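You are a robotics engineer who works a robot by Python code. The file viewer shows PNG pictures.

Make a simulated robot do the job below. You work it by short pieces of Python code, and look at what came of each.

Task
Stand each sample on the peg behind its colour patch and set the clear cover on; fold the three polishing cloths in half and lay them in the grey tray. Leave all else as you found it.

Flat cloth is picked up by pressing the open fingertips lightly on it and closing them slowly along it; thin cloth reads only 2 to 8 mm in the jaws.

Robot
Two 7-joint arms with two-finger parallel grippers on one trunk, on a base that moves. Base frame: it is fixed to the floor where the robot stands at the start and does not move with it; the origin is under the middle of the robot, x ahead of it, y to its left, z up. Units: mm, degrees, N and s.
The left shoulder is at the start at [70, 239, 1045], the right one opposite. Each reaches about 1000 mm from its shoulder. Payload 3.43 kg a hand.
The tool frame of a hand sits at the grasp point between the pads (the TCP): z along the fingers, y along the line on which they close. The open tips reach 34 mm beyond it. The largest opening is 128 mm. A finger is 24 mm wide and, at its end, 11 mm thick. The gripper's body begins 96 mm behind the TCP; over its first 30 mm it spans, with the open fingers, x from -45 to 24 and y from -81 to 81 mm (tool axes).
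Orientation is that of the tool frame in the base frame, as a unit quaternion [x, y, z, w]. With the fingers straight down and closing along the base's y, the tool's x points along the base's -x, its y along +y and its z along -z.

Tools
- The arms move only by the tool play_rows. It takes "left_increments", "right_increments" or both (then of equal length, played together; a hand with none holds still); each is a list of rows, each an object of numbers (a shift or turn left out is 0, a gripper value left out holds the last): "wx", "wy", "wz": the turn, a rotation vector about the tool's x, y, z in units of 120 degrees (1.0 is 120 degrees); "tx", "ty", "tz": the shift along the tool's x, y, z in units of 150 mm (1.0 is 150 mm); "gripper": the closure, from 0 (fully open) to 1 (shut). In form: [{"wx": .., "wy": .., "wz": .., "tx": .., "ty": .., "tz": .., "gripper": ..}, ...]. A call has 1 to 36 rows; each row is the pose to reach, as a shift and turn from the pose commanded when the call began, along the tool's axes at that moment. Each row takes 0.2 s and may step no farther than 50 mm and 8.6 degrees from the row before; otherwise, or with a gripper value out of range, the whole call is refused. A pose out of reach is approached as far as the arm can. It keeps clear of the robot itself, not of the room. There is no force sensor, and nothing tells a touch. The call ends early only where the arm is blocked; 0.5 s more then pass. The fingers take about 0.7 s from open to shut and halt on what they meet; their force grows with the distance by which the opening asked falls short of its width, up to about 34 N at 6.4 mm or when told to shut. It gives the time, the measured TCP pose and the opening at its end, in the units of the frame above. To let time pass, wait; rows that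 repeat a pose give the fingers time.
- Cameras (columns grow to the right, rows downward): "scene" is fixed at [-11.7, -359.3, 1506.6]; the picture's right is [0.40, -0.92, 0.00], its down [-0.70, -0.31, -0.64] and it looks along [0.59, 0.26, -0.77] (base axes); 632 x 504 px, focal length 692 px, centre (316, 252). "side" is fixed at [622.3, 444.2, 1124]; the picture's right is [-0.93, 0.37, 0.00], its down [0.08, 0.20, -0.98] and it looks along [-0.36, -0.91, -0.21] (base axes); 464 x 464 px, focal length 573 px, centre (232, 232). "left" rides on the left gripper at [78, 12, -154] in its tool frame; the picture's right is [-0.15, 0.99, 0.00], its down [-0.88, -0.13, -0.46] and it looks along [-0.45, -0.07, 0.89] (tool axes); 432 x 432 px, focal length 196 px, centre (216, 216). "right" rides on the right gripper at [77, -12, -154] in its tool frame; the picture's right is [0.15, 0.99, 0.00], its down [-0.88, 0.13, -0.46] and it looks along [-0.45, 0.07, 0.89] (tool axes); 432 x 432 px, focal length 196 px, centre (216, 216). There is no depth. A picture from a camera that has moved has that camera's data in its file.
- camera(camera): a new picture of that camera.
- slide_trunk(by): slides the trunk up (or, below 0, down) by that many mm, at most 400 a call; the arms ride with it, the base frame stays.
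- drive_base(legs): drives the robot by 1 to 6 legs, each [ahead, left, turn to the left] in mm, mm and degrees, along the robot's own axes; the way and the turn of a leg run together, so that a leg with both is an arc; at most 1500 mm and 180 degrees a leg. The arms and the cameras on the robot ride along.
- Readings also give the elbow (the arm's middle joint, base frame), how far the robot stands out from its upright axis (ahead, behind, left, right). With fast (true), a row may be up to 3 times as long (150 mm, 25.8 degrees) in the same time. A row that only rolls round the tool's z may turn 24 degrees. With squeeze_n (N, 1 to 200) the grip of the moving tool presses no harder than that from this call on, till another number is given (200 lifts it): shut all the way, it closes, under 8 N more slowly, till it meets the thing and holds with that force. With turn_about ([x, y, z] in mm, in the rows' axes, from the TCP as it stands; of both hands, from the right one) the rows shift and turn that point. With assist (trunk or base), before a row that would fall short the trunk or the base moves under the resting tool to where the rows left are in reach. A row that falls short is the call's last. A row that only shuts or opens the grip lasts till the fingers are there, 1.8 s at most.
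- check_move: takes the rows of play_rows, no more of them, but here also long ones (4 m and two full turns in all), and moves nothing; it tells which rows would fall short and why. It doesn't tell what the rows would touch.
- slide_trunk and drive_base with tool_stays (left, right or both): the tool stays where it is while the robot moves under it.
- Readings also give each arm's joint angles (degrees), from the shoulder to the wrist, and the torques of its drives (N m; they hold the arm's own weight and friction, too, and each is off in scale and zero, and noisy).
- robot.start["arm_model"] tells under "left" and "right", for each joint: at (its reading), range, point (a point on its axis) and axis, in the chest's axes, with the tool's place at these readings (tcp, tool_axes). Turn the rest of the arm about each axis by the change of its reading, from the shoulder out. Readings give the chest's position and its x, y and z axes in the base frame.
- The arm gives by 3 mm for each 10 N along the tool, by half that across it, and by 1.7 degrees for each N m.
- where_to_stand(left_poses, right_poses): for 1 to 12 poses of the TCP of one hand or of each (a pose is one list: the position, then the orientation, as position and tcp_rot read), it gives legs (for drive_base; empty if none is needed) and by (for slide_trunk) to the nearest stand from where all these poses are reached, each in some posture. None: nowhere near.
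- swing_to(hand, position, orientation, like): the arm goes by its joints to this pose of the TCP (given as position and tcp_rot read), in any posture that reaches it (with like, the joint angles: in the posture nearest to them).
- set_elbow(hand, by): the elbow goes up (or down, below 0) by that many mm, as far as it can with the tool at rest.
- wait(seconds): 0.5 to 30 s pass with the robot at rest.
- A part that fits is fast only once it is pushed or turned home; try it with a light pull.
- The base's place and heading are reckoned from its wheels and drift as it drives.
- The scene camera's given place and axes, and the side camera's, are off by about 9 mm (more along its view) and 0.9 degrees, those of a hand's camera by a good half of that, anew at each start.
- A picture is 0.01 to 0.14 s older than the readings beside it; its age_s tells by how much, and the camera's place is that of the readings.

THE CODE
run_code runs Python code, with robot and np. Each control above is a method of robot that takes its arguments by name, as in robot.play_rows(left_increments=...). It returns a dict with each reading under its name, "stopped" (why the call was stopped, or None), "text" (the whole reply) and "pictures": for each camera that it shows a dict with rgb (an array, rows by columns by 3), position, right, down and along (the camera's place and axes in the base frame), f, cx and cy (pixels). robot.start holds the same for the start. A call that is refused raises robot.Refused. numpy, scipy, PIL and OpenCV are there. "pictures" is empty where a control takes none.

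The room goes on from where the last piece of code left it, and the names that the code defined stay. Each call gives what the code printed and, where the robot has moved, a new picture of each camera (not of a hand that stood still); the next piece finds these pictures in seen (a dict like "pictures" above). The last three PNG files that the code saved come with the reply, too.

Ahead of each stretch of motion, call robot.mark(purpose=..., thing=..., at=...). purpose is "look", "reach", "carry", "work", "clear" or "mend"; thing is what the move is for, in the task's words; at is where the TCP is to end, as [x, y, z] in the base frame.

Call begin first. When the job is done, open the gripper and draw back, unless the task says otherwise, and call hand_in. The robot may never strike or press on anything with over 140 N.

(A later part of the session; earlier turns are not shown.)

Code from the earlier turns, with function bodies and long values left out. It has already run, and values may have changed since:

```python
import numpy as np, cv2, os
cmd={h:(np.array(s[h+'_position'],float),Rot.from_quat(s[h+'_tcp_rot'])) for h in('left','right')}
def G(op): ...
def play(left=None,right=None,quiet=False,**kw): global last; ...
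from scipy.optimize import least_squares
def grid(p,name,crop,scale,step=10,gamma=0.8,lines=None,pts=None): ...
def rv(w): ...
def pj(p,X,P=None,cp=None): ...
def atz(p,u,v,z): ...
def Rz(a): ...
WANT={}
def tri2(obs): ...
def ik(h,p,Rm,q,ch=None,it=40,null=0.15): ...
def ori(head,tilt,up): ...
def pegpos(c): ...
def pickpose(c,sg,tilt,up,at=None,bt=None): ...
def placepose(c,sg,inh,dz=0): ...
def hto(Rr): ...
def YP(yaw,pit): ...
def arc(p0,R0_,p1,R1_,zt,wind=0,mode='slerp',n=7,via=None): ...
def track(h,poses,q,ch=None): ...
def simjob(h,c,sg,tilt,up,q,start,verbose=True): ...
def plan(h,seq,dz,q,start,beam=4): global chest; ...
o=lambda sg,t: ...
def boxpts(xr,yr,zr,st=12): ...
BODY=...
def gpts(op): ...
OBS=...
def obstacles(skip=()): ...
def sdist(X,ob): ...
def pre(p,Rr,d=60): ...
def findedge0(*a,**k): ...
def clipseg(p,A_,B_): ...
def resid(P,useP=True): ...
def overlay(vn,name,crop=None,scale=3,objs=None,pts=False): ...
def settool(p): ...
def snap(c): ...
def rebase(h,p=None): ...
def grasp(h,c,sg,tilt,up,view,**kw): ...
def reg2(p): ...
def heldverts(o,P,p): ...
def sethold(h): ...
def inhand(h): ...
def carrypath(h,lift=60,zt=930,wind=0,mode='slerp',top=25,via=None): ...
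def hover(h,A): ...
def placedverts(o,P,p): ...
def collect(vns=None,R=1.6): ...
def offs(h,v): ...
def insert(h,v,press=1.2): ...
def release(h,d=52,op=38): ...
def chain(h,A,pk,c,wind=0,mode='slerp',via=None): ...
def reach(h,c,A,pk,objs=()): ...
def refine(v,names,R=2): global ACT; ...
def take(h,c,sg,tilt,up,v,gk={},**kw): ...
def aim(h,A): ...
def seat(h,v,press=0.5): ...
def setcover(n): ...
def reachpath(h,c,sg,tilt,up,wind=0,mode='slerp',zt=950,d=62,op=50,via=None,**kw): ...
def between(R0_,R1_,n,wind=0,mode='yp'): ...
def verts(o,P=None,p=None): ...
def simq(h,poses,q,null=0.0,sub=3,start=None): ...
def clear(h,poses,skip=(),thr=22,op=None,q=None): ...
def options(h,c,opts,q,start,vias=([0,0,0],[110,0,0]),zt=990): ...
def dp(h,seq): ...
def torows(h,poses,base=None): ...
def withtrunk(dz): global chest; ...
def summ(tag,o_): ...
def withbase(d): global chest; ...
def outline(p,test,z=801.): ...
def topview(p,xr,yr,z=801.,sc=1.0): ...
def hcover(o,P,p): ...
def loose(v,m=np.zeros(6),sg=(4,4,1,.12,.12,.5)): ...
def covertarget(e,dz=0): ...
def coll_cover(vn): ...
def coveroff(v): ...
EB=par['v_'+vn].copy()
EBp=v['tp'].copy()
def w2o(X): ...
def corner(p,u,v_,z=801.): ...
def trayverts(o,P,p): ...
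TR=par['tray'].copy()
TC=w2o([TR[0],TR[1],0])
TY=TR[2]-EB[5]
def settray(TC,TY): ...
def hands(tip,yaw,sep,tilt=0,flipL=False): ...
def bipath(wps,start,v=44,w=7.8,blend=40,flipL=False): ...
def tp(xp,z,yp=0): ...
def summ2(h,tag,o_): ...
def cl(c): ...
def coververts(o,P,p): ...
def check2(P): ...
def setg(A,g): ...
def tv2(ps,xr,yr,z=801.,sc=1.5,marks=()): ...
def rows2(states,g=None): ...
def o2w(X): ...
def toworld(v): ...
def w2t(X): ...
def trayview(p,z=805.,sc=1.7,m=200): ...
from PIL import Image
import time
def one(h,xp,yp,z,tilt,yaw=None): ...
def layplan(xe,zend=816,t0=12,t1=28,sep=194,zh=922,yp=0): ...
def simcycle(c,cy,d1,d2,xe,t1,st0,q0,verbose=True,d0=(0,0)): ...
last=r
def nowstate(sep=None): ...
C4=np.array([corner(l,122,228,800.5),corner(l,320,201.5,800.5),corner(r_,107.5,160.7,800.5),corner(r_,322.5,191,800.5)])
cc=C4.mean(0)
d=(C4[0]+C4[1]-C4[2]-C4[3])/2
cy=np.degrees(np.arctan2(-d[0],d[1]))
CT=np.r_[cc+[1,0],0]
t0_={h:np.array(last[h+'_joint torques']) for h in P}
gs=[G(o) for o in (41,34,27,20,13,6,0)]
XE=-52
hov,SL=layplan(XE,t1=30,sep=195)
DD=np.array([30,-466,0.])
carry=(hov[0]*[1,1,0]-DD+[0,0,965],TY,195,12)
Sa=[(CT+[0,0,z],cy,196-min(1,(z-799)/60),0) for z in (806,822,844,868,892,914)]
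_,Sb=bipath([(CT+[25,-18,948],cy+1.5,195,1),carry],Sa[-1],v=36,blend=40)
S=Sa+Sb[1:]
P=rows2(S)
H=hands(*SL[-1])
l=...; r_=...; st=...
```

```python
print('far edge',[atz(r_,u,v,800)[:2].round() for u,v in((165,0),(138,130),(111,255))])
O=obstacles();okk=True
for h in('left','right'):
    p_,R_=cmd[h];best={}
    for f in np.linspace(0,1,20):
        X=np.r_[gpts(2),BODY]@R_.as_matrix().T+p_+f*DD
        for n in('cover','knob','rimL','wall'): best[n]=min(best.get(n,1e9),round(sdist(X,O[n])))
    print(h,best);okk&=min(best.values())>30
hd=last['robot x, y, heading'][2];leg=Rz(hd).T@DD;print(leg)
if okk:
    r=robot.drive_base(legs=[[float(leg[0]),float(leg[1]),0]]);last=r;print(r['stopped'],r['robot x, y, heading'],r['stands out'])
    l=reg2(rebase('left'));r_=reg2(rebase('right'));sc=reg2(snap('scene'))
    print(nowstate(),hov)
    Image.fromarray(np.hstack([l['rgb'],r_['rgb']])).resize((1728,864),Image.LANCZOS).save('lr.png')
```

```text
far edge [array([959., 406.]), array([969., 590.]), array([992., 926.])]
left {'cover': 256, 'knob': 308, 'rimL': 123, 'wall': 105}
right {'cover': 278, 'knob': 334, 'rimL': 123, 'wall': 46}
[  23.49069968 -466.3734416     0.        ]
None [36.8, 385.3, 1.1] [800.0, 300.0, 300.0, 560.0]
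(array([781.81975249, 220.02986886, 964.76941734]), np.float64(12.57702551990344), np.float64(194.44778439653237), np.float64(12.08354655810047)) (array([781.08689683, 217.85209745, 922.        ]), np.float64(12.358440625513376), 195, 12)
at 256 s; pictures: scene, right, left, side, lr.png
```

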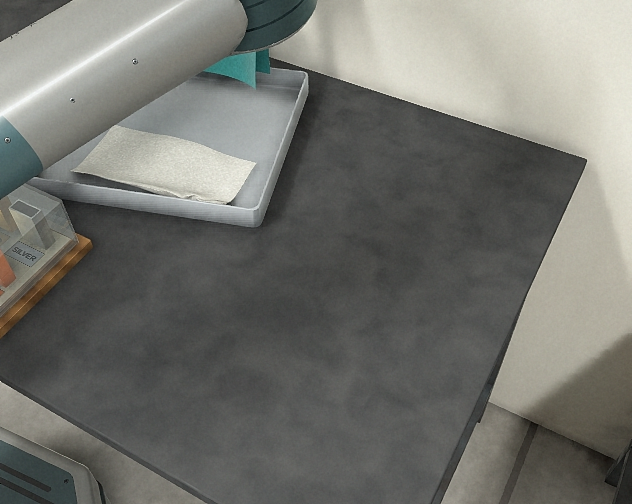

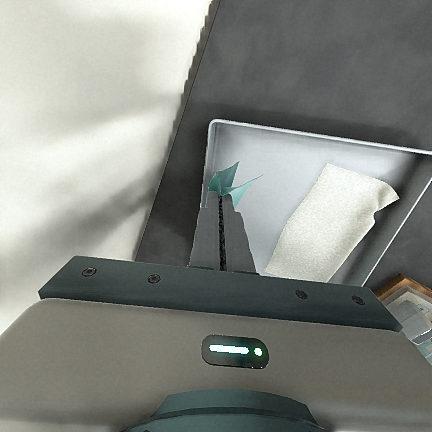

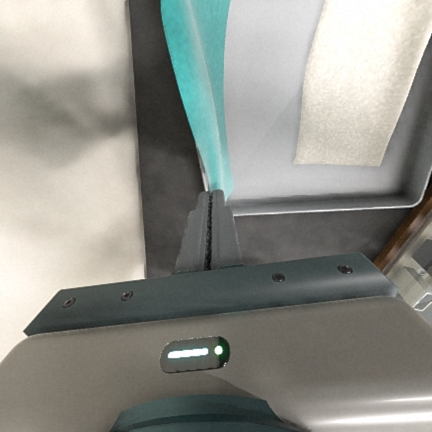

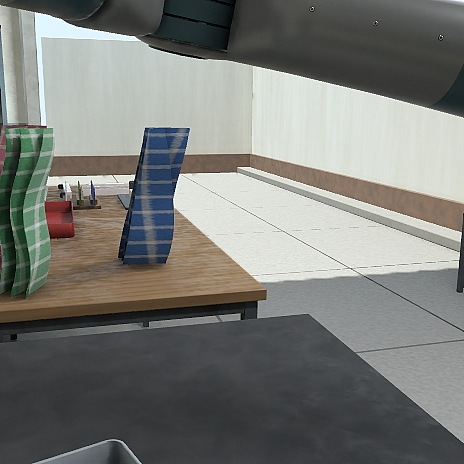

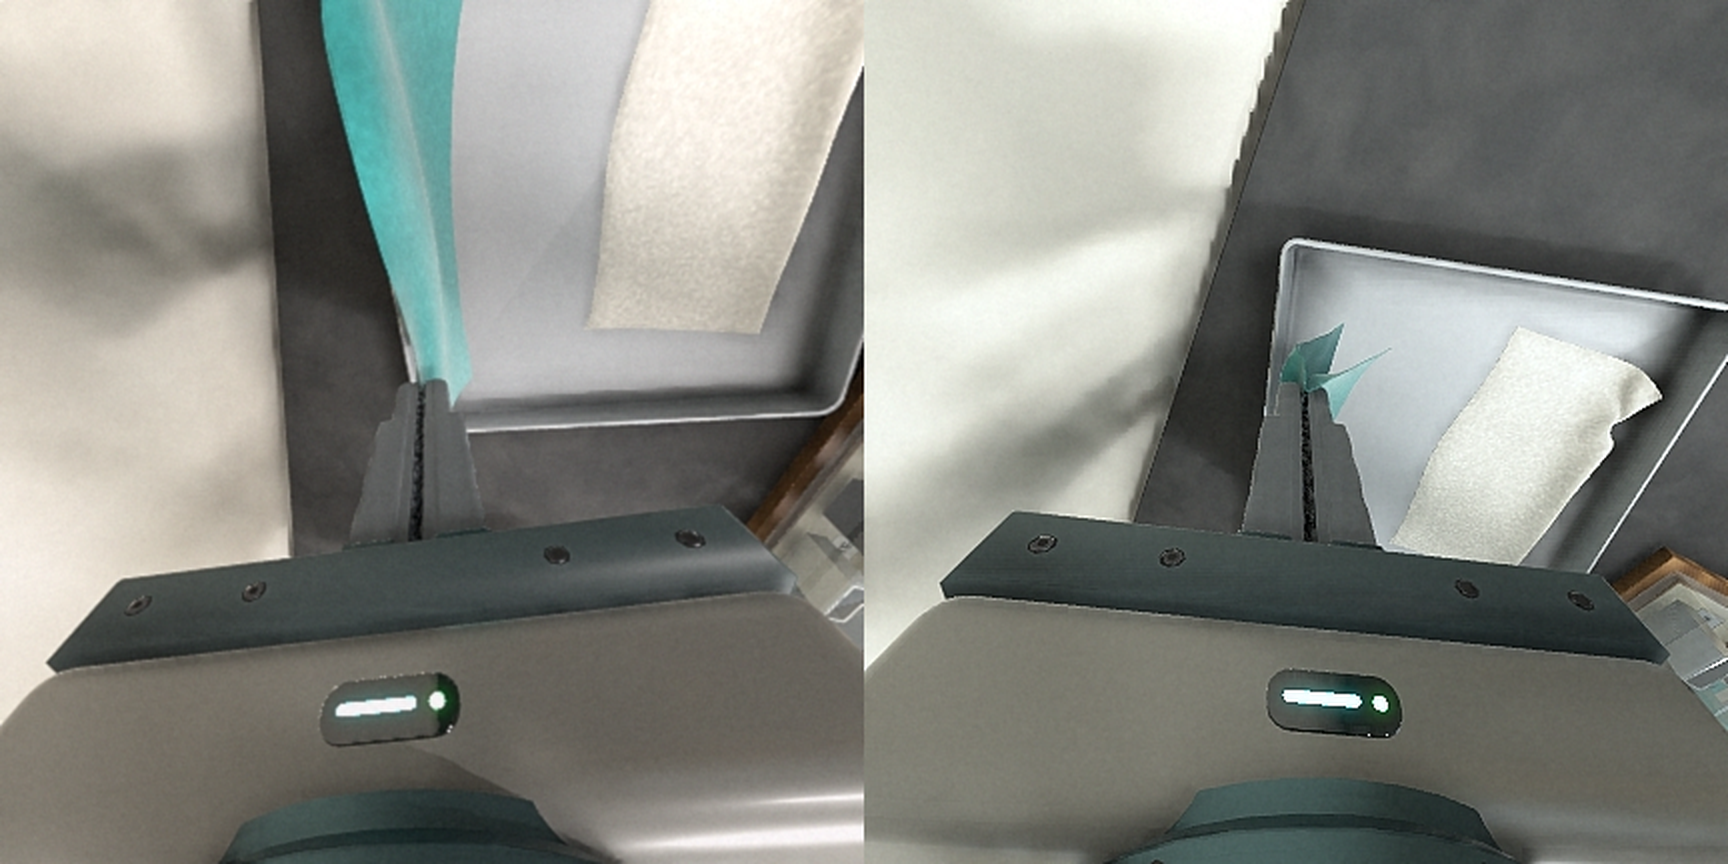

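```python
def t2w(X): return np.asarray(X,float)@Rz(TR[2]).T+[TR[0],TR[1],0]
print(EB,EBp,[ (k,WANT[k]) for k in list(WANT)[-3:]])
def fitoffset(obs):
    """obs: (view,u,v,world point); solves the odometry offset"""
    def f(x):
        global EB
        EB=np.array([x[0],x[1],0,0,0,x[2]]);res=[]
        for p,u,v,X in obs:
            toworld(p);res+=list(pj(p,X)-[u,v])
        return np.r_[res,(x-x0)/[15,15,1.5]]
    x0=np.array([EB[0],EB[1],EB[5]]);s=least_squares(f,x0);print(f(s.x).round(1),EB.round(2))
def subpix(p,u,v):
    g=cv2.cvtColor(p['rgb'],cv2.COLOR_RGB2GRAY).astype(np.float32);c=np.array([[[u-.5,v-.5]]],np.float32)
    c2=cv2.cornerSubPix(g,c.copy(),(3,3),(-1,-1),(3,30,.01))[0,0]+.5
    return c2 if np.hypot(*(c2-[u,v]))<2 else np.array([u,v])
WH=dict(freeL=t2w([9.2,104.8,805]),foldL=t2w([-113.7,119.2,815.1]),freeR=t2w([-31.4,-140.2,804]))
fitoffset([(l,*subpix(l,294,163),WH['freeL']),(l,*subpix(l,380,166.5),WH['foldL']),(r_,*subpix(r_,327.5,163),WH['freeR'])])
a=overlay(l['id'],None,(100,0,432,300),2.5,objs=['tr:0','cv:2']);b=overlay(r_['id'],None,(150,80,432,380),2.5,objs=['tr:0','cv:2'])
Image.fromarray(np.hstack([a,b])).save('ov.png')
```

```text
[-0.72658879 -4.64599583  0.64946051  0.07488167  0.23391039 -0.37251458] [358.9803998  358.59704815 934.4917101 ] [('R52', (['wood', 'plate', 'hc:0', 'patch:orange', 'patch:teal', 'patch:red', 'patch:blue', 'patch:green', 'patch:silver', 'patch:gold', 'patch:brown', 'patch:black', 'patch:white', 'p:orange', 'p:teal', 'p:red', 'p:blue', 'p:green', 'p:silver', 'p:gold', 'p:brown', 'p:black', 'p:white'], [[(200, 185), (236, 185), (236, 228), (200, 228)], [(240, 130), (280, 130), (280, 165), (240, 165)]])), ('R54', (['wood', 'plate', 'hc:0', 'patch:orange', 'patch:teal', 'patch:red', 'patch:blue', 'patch:green',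 'patch:silver', 'patch:gold', 'patch:brown', 'patch:black', 'patch:white', 'p:orange', 'p:teal', 'p:red', 'p:blue', 'p:green', 'p:silver', 'p:gold', 'p:brown', 'p:black', 'p:white'], [[(200, 185), (236, 185), (236, 228), (200, 228)], [(240, 130), (280, 130), (280, 165), (240, 165)]])), ('S56', (['tr:0'], [[(0, 165), (70, 195), (70, 260), (0, 260)]]))]
[-1.2  0.4  1.  -0.1  0.2 -0.1 -0.4 -0.5  0.2] [ -6.57 -12.11   0.     0.     0.    -0.08]
at 256 s; pictures: ov.png
```

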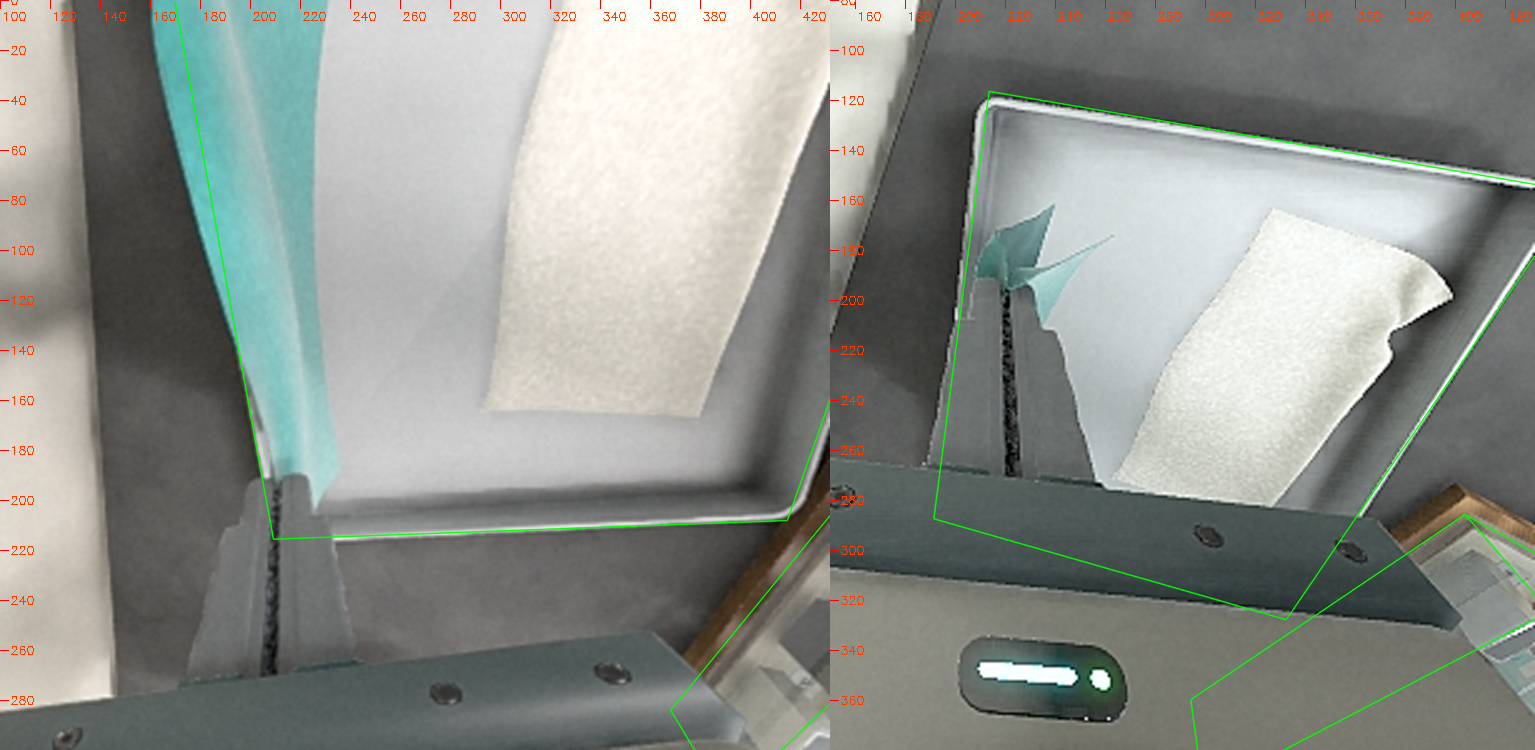

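```python
def retray():
    global TC,TY
    TC=w2o([TR[0],TR[1],0]);TY=TR[2]-EB[5];settray(TC,TY)
    cw=np.array([358.,354.,855.5]);OBS['cover']=(w2o(cw),-5.6-EB[5],[79.5,165,40]);OBS['knob']=(w2o([358,354,910.5]),0,[15,15,17])
retray();print(TC,TY)
grid(sc,'z.png',(190,40,320,110),9,10)
for nm,obs in dict(near=[(sc,256,88),(r_,263.5,174)],far=[(sc,270,73.5),(r_,239.5,161.5)]).items():
    X,e=tri2(obs);print(nm,w2t(X),e)
st=nowstate();print(w2t(o2w(st[0])),st)
for (u,v) in((162,0),(161,20),(175,90),(200,160),(229,0),(225,70),(230,140),(235,188),(226,205)):
    print((u,v),[w2t(atz(l,u,v,z))[:2].tolist() for z in(862,875)])
```

```text
[672.74947542 198.90745735   0.        ] 12.06254640027174
near [  66.9 -116.5  863.8] [[-0.4, -0.0], [0.0, -0.4]]
far [ 105.2 -128.2  865.1] [[-0.8, -0.1], [0.0, -0.8]]
[111.1  -2.1 964.8] (array([781.81975249, 220.02986886, 964.76941734]), np.float64(12.57702551990344), np.float64(194.44778439653237), np.float64(12.08354655810047))
(162, 0) [[159.4, -105.3], [154.8, -99.9]]
(161, 20) [[165.3, -90.0], [160.5, -85.2]]
(175, 90) [[165.8, -21.3], [160.9, -19.7]]
(200, 160) [[149.1, 71.6], [145.0, 69.0]]
(229, 0) [[85.9, -89.2], [84.6, -84.5]]
(225, 70) [[97.6, -30.8], [95.8, -28.7]]
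(230, 140) [[100.6, 48.9], [98.7, 47.4]]
(235, 188) [[100.8, 119.9], [98.9, 115.2]]
(226, 205) [[118.7, 148.4], [115.9, 142.3]]
at 256 s; pictures: z.png
```

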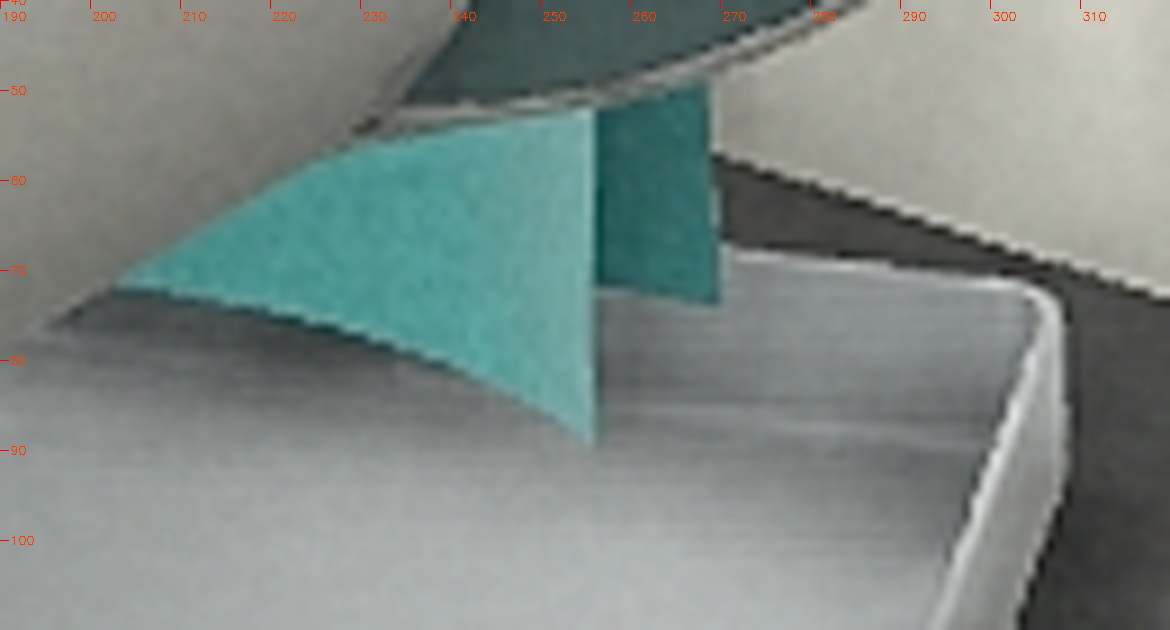

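```python
SP=194.5
Sa=[(tp(x,z,-3),TY,SP,t) for x,z,t in[(113,957,15),(116,941,20),(116,926,24),(111,915,26),(100,908,27),(85,904,27),(68,901,28),(52,897,28),(38,891,29),(26,884,29)]]
P=rows2(Sa)
res=[clear(h,P[h],thr=50,op=2) for h in P]
if check2(P) and all(v[0]>20 for d in res for v in d.values()):
    r=play(**P);st=Sa[-1]
    l=toworld(reg2(snap('left')));r_=toworld(reg2(snap('right')))
    Image.fromarray(np.hstack([l['rgb'],r_['rgb']])).resize((1728,864),Image.LANCZOS).save('lr.png')
    Image.fromarray(np.hstack([trayview(l),trayview(r_)])).save('tv.png')
```

```text
clearances 10 rows {} end q [  96.    0.  -98.   95. -113.   89.   17.] elbow [ 533.  603. 1168.] ik err 0.0
clearances 10 rows {} end q [ 104.   55. -110.  113.   70.  -60.  -36.] elbow [ 385. -182. 1182.] ik err 0.0
every row is in reach
t 258.9 stopped None
left [663.3, 294.1, 913.4] err [ 0.9  1.  -0.3] 0.2 open 2.2 q [95.9, 0.5, -98.1, 95.4, -113.1, 89.5, 17.4] elb [531.0, 607.0, 1170.0]
right [703.0, 103.2, 914.2] err [-0.   0.3  0.5] 0.2 open 2.0 q [103.3, 55.7, -109.0, 113.9, 70.1, -60.6, -36.2] elb [382.0, -183.0, 1181.0]
at 259 s; pictures: scene, right, left, side, lr.png, tv.png
```

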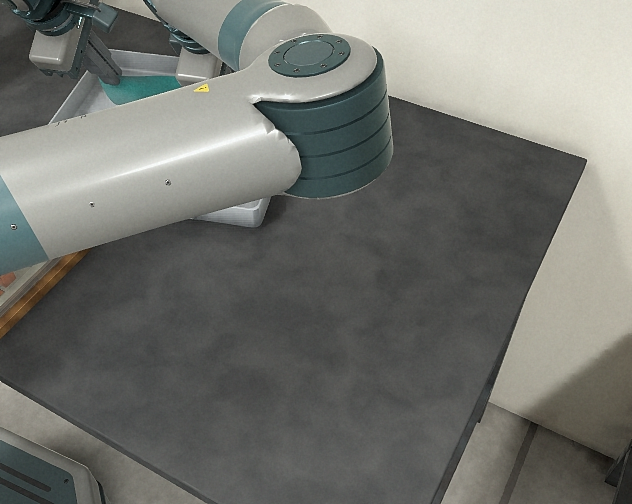

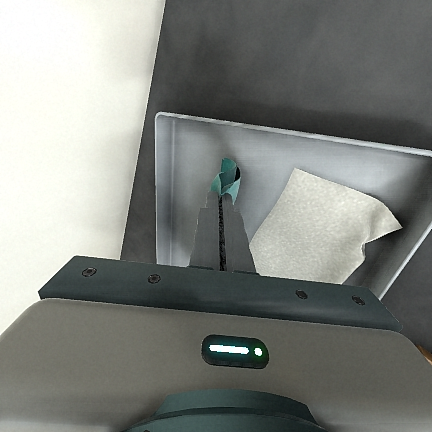

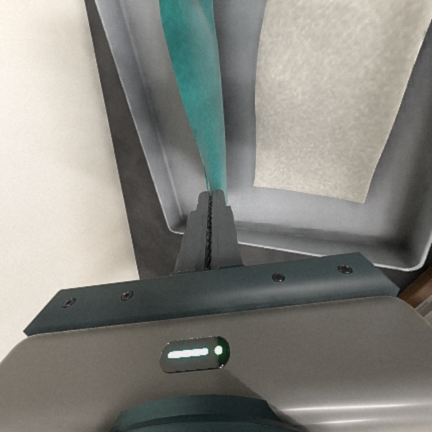

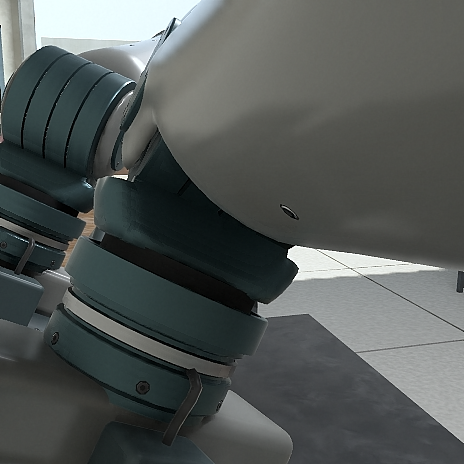

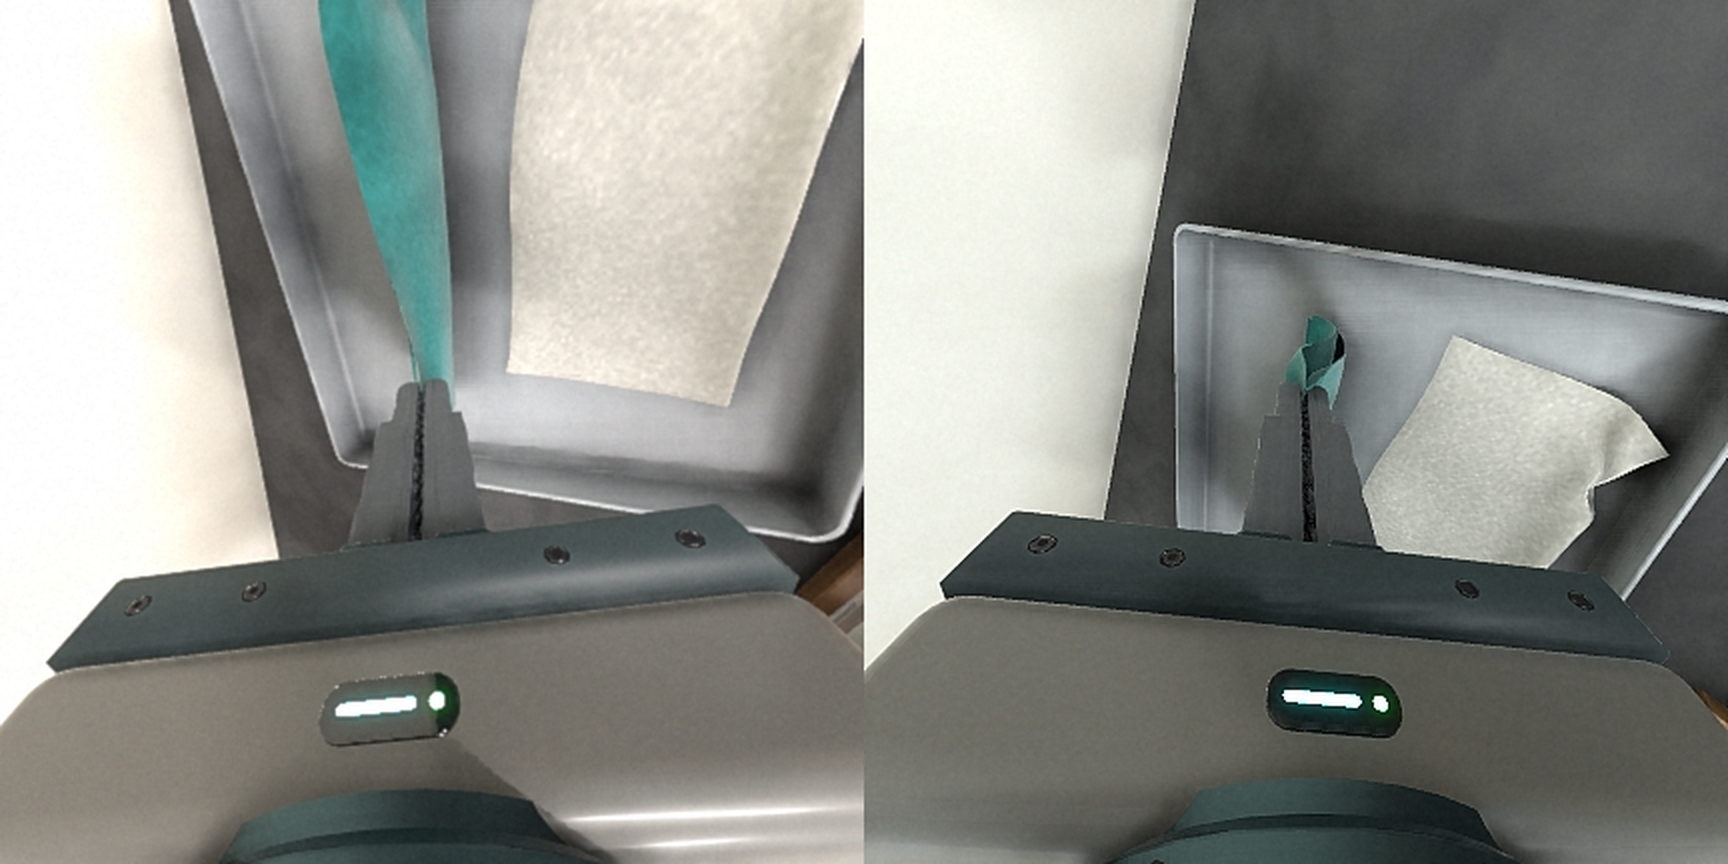

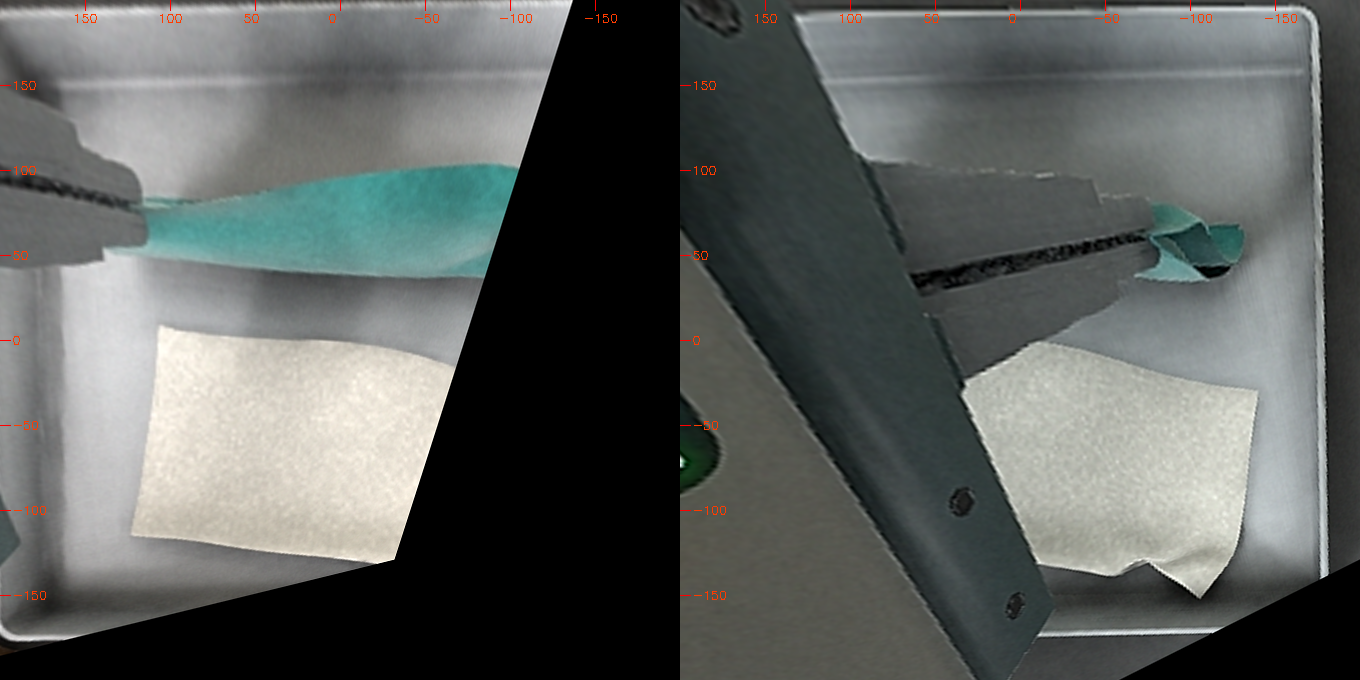

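```python
a=grid(r_,None,(195,145,260,215),11,10,gamma=0.7)
b=grid(l,None,(180,140,245,210),11,10,gamma=0.7)
Image.fromarray(np.hstack([a,b])).save('z.png')
```

```text
at 259 s; pictures: z.png
```

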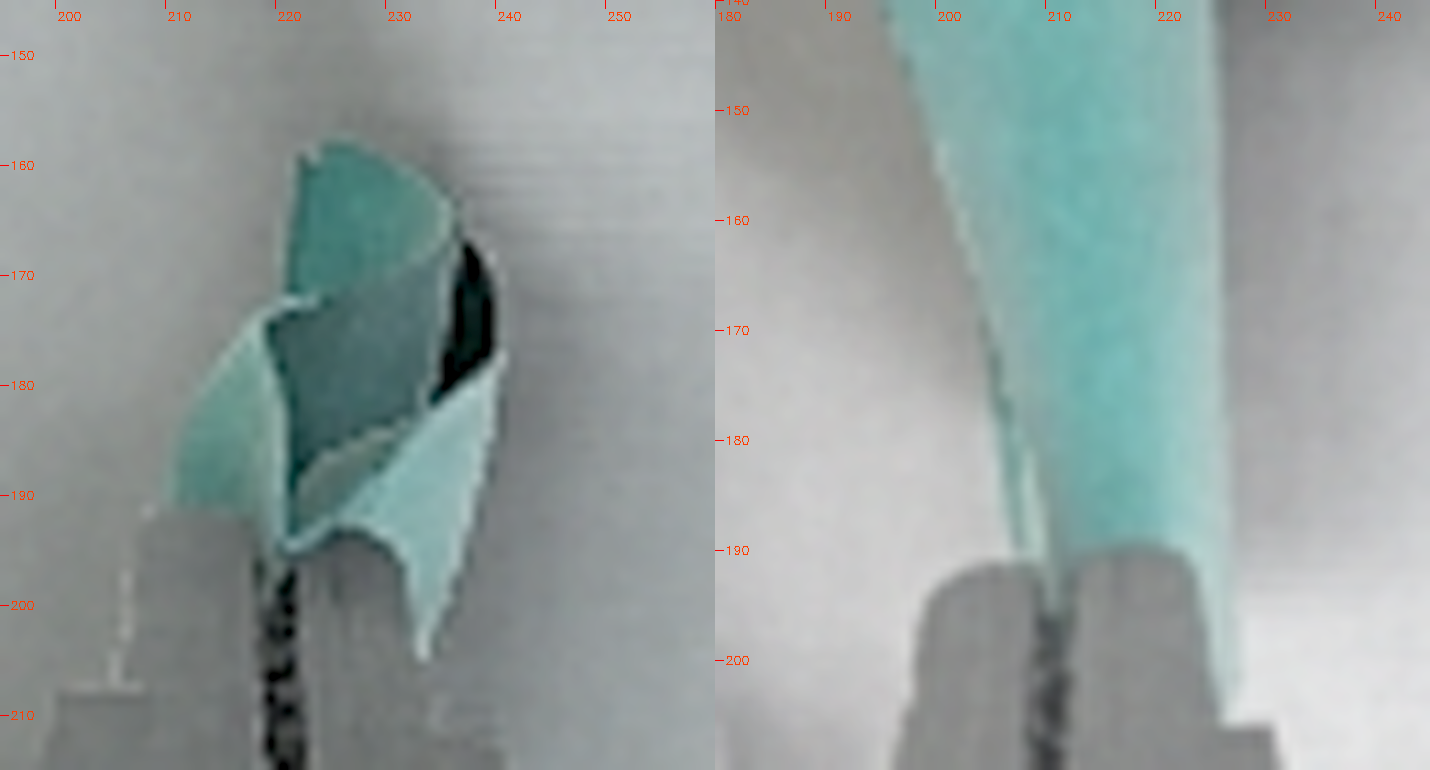

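```python
Sb=[(tp(x,z,-3),TY,SP,t) for x,z,t in[(18,881,29),(4,874,29.5),(-10,864,30),(-22,852,30),(-33,839,30),(-42,827,30),(-47,820,30),(-49,817,30)]]
P=rows2(Sb)
res=[clear(h,P[h],thr=30,op=2) for h in P]
if check2(P) and all(v[0]>10 for d in res for k,v in d.items() if k[1] not in('floor','table')):
    r=play(**P);st=Sb[-1]
    l=toworld(reg2(snap('left')));r_=toworld(reg2(snap('right')))
    Image.fromarray(np.hstack([l['rgb'],r_['rgb']])).resize((1728,864),Image.LANCZOS).save('lr.png')
    Image.fromarray(np.hstack([trayview(l),trayview(r_)])).save('tv.png')
```

```text
clearances 8 rows {'fing/floor': (8, 7), 'fing/table': (11, 7), 'body/cover': (23, 7)} end q [  91.   -4. -103.  103. -119.   92.   30.] elbow [ 532.  577. 1127.] ik err 0.0
clearances 8 rows {'fing/floor': (8, 7), 'fing/table': (11, 7)} end q [  97.   63. -112.  126.   55.  -58.  -27.] elbow [ 344. -215. 1143.] ik err 0.0
every row is in reach
t 261.0 stopped None
left [589.1, 278.2, 847.1] err [0.6 0.9 0.7] 0.1 open 2.0 q [91.0, -3.2, -102.6, 104.1, -118.5, 92.6, 30.8] elb [531.0, 580.0, 1128.0]
right [628.8, 87.6, 846.8] err [-0.4  0.5  0.4] 0.2 open 2.0 q [97.8, 62.9, -113.1, 126.2, 55.5, -58.7, -26.3] elb [342.0, -215.1, 1145.0]
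at 261 s; pictures: scene, right, left, side, lr.png, tv.png
```

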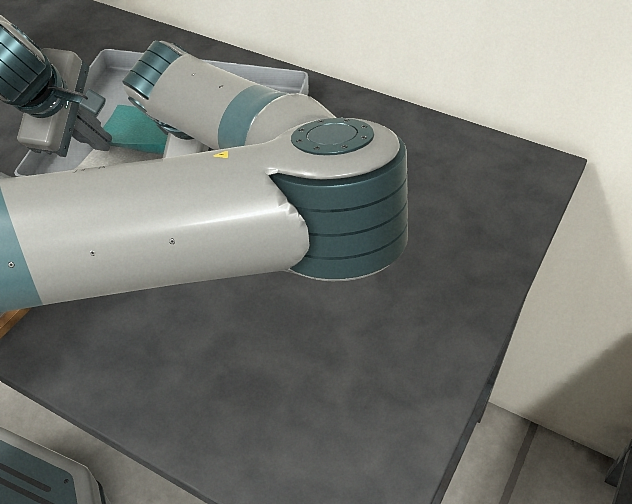

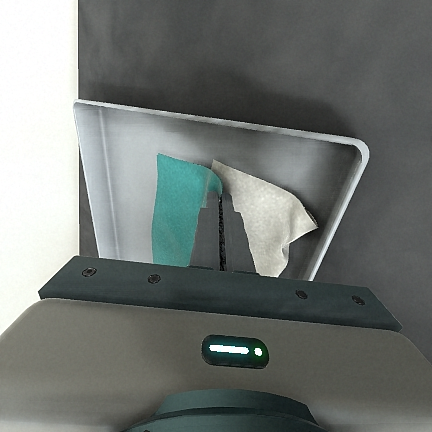

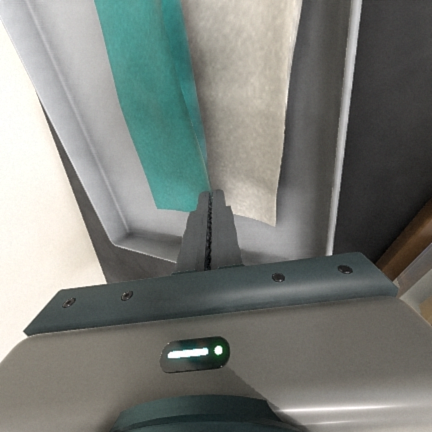

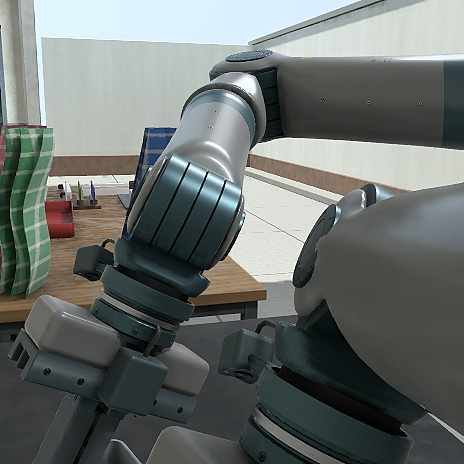

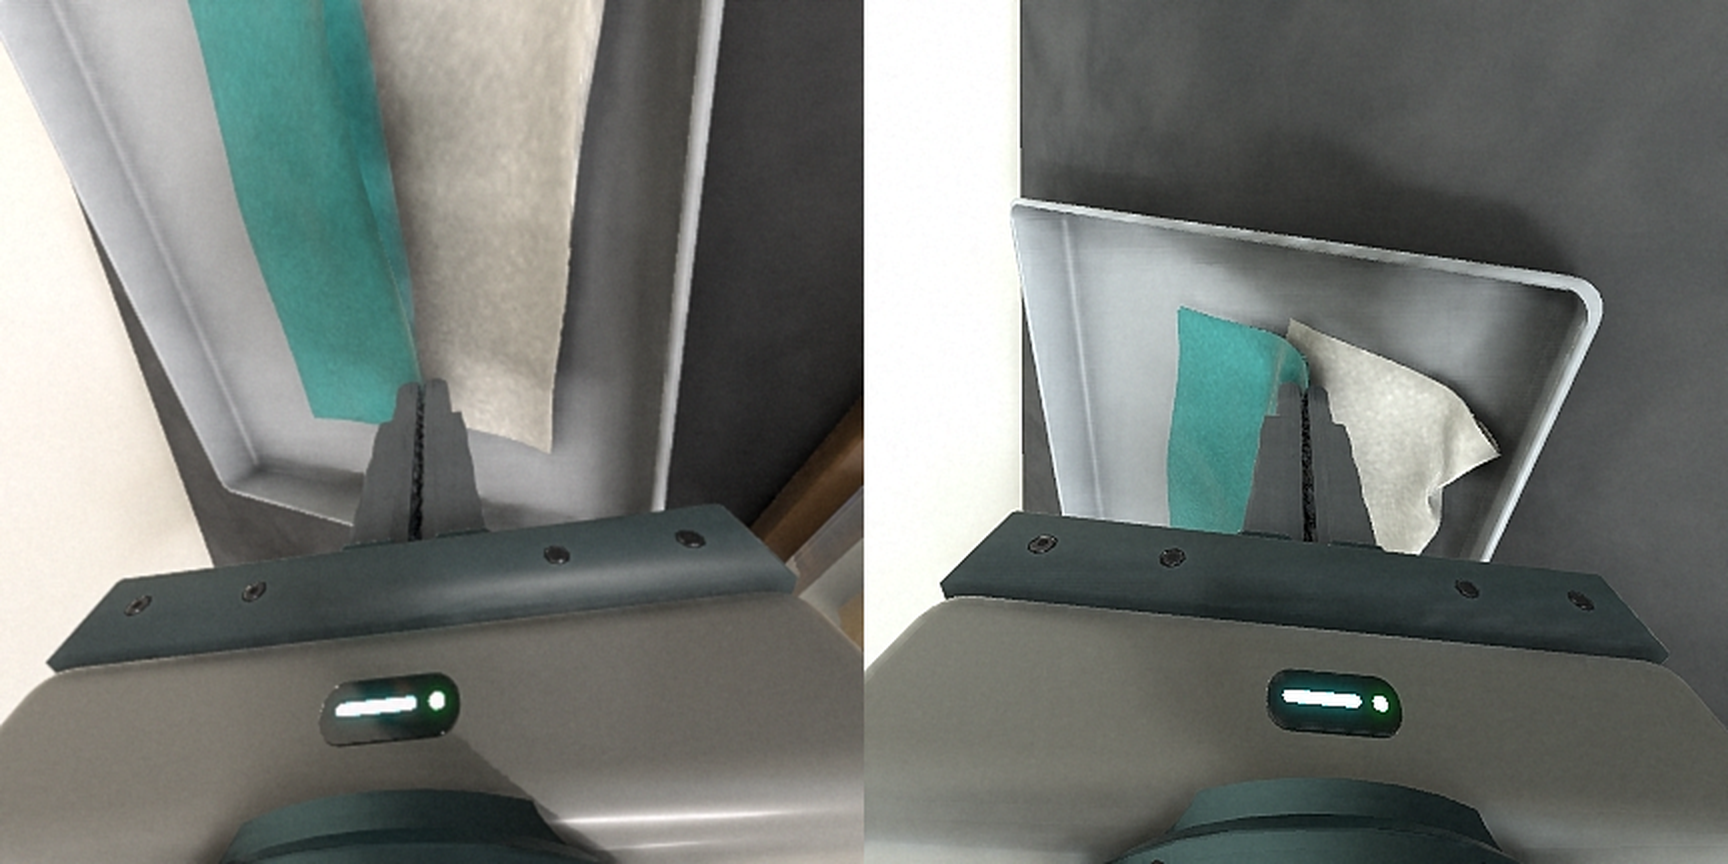

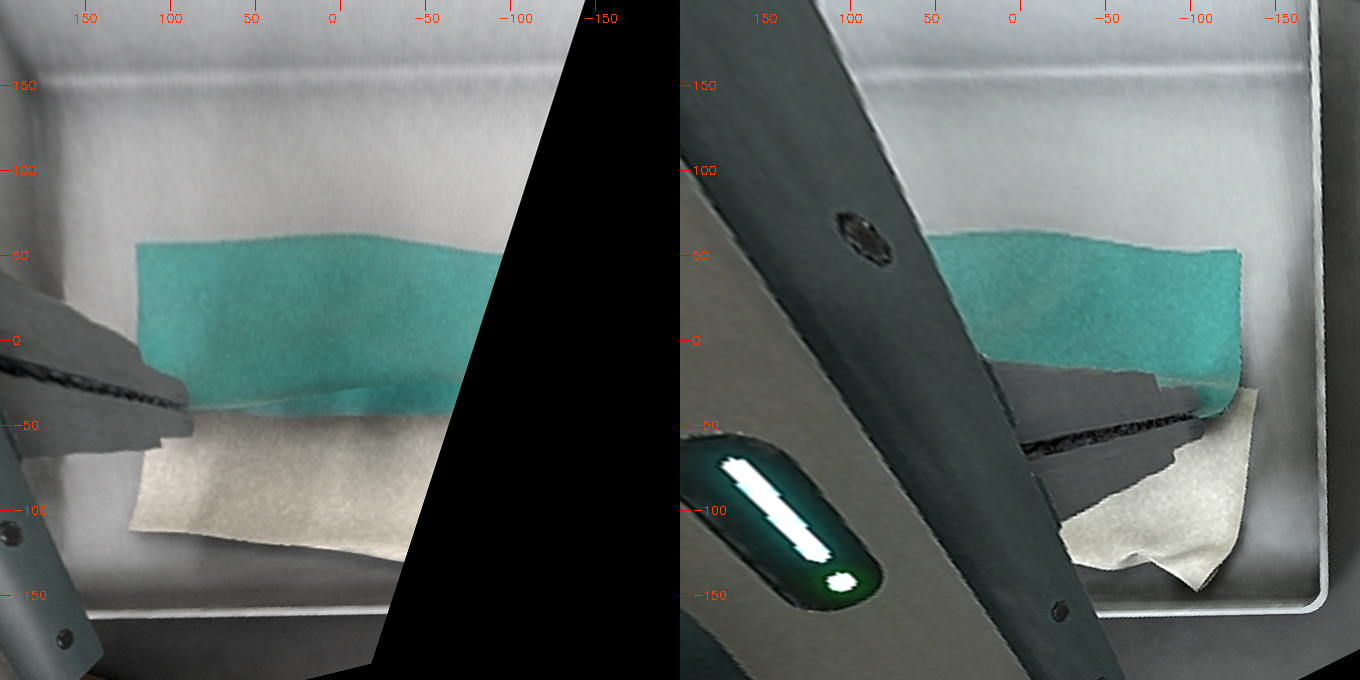

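```python
S1=[(tp(x,z,-3),TY,SP,t) for x,z,t in[(-50,819.5,30),(-51,823,30),(-53,826,30),(-56,832,30),(-59,843,28),(-60,862,25),(-60,886,20),(-60,900,16)]]
P=rows2(S1,[G(14),G(24),G(26),G(26),G(26),G(26),G(30),G(34)])
res=[clear(h,P[h],thr=20) for h in P]
robot.mark(purpose='clear',thing='teal polishing cloth',at=[float(x) for x in P['left'][-1][0]])
if check2(P):
    r=play(**P);st=S1[-1]
    time.sleep(1)
    l=toworld(reg2(snap('left')));r_=toworld(reg2(snap('right')))
    Image.fromarray(np.hstack([l['rgb'],r_['rgb']])).resize((1728,864),Image.LANCZOS).save('lr.png')
    Image.fromarray(np.hstack([trayview(l),trayview(r_)])).save('tv.png')
```

```text
clearances 8 rows {'fing/floor': (8, 0), 'fing/table': (11, 0)} end q [  95.   -0.  -91.   98. -100.   94.   19.] elbow [ 532.  601. 1166.] ik err 0.0
clearances 8 rows {'fing/floor': (8, 0), 'fing/table': (11, 0)} end q [ 109.   58. -110.  118.   85.  -72.  -41.] elbow [ 361. -196. 1200.] ik err 0.0
every row is in reach
t 263.3 stopped None
left [585.3, 277.4, 933.1] err [0.1 0.8 0.4] 0.1 open 34.0 q [95.2, 0.1, -90.7, 99.2, -100.3, 93.8, 19.7] elb [531.0, 604.0, 1169.0]
right [625.0, 86.5, 933.3] err [-0.9  0.1  0.6] 0.1 open 34.0 q [109.5, 58.6, -109.9, 119.1, 84.7, -71.8, -39.8] elb [358.0, -196.0, 1203.0]
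at 263 s; pictures: scene, right, left, side, lr.png, tv.png
```

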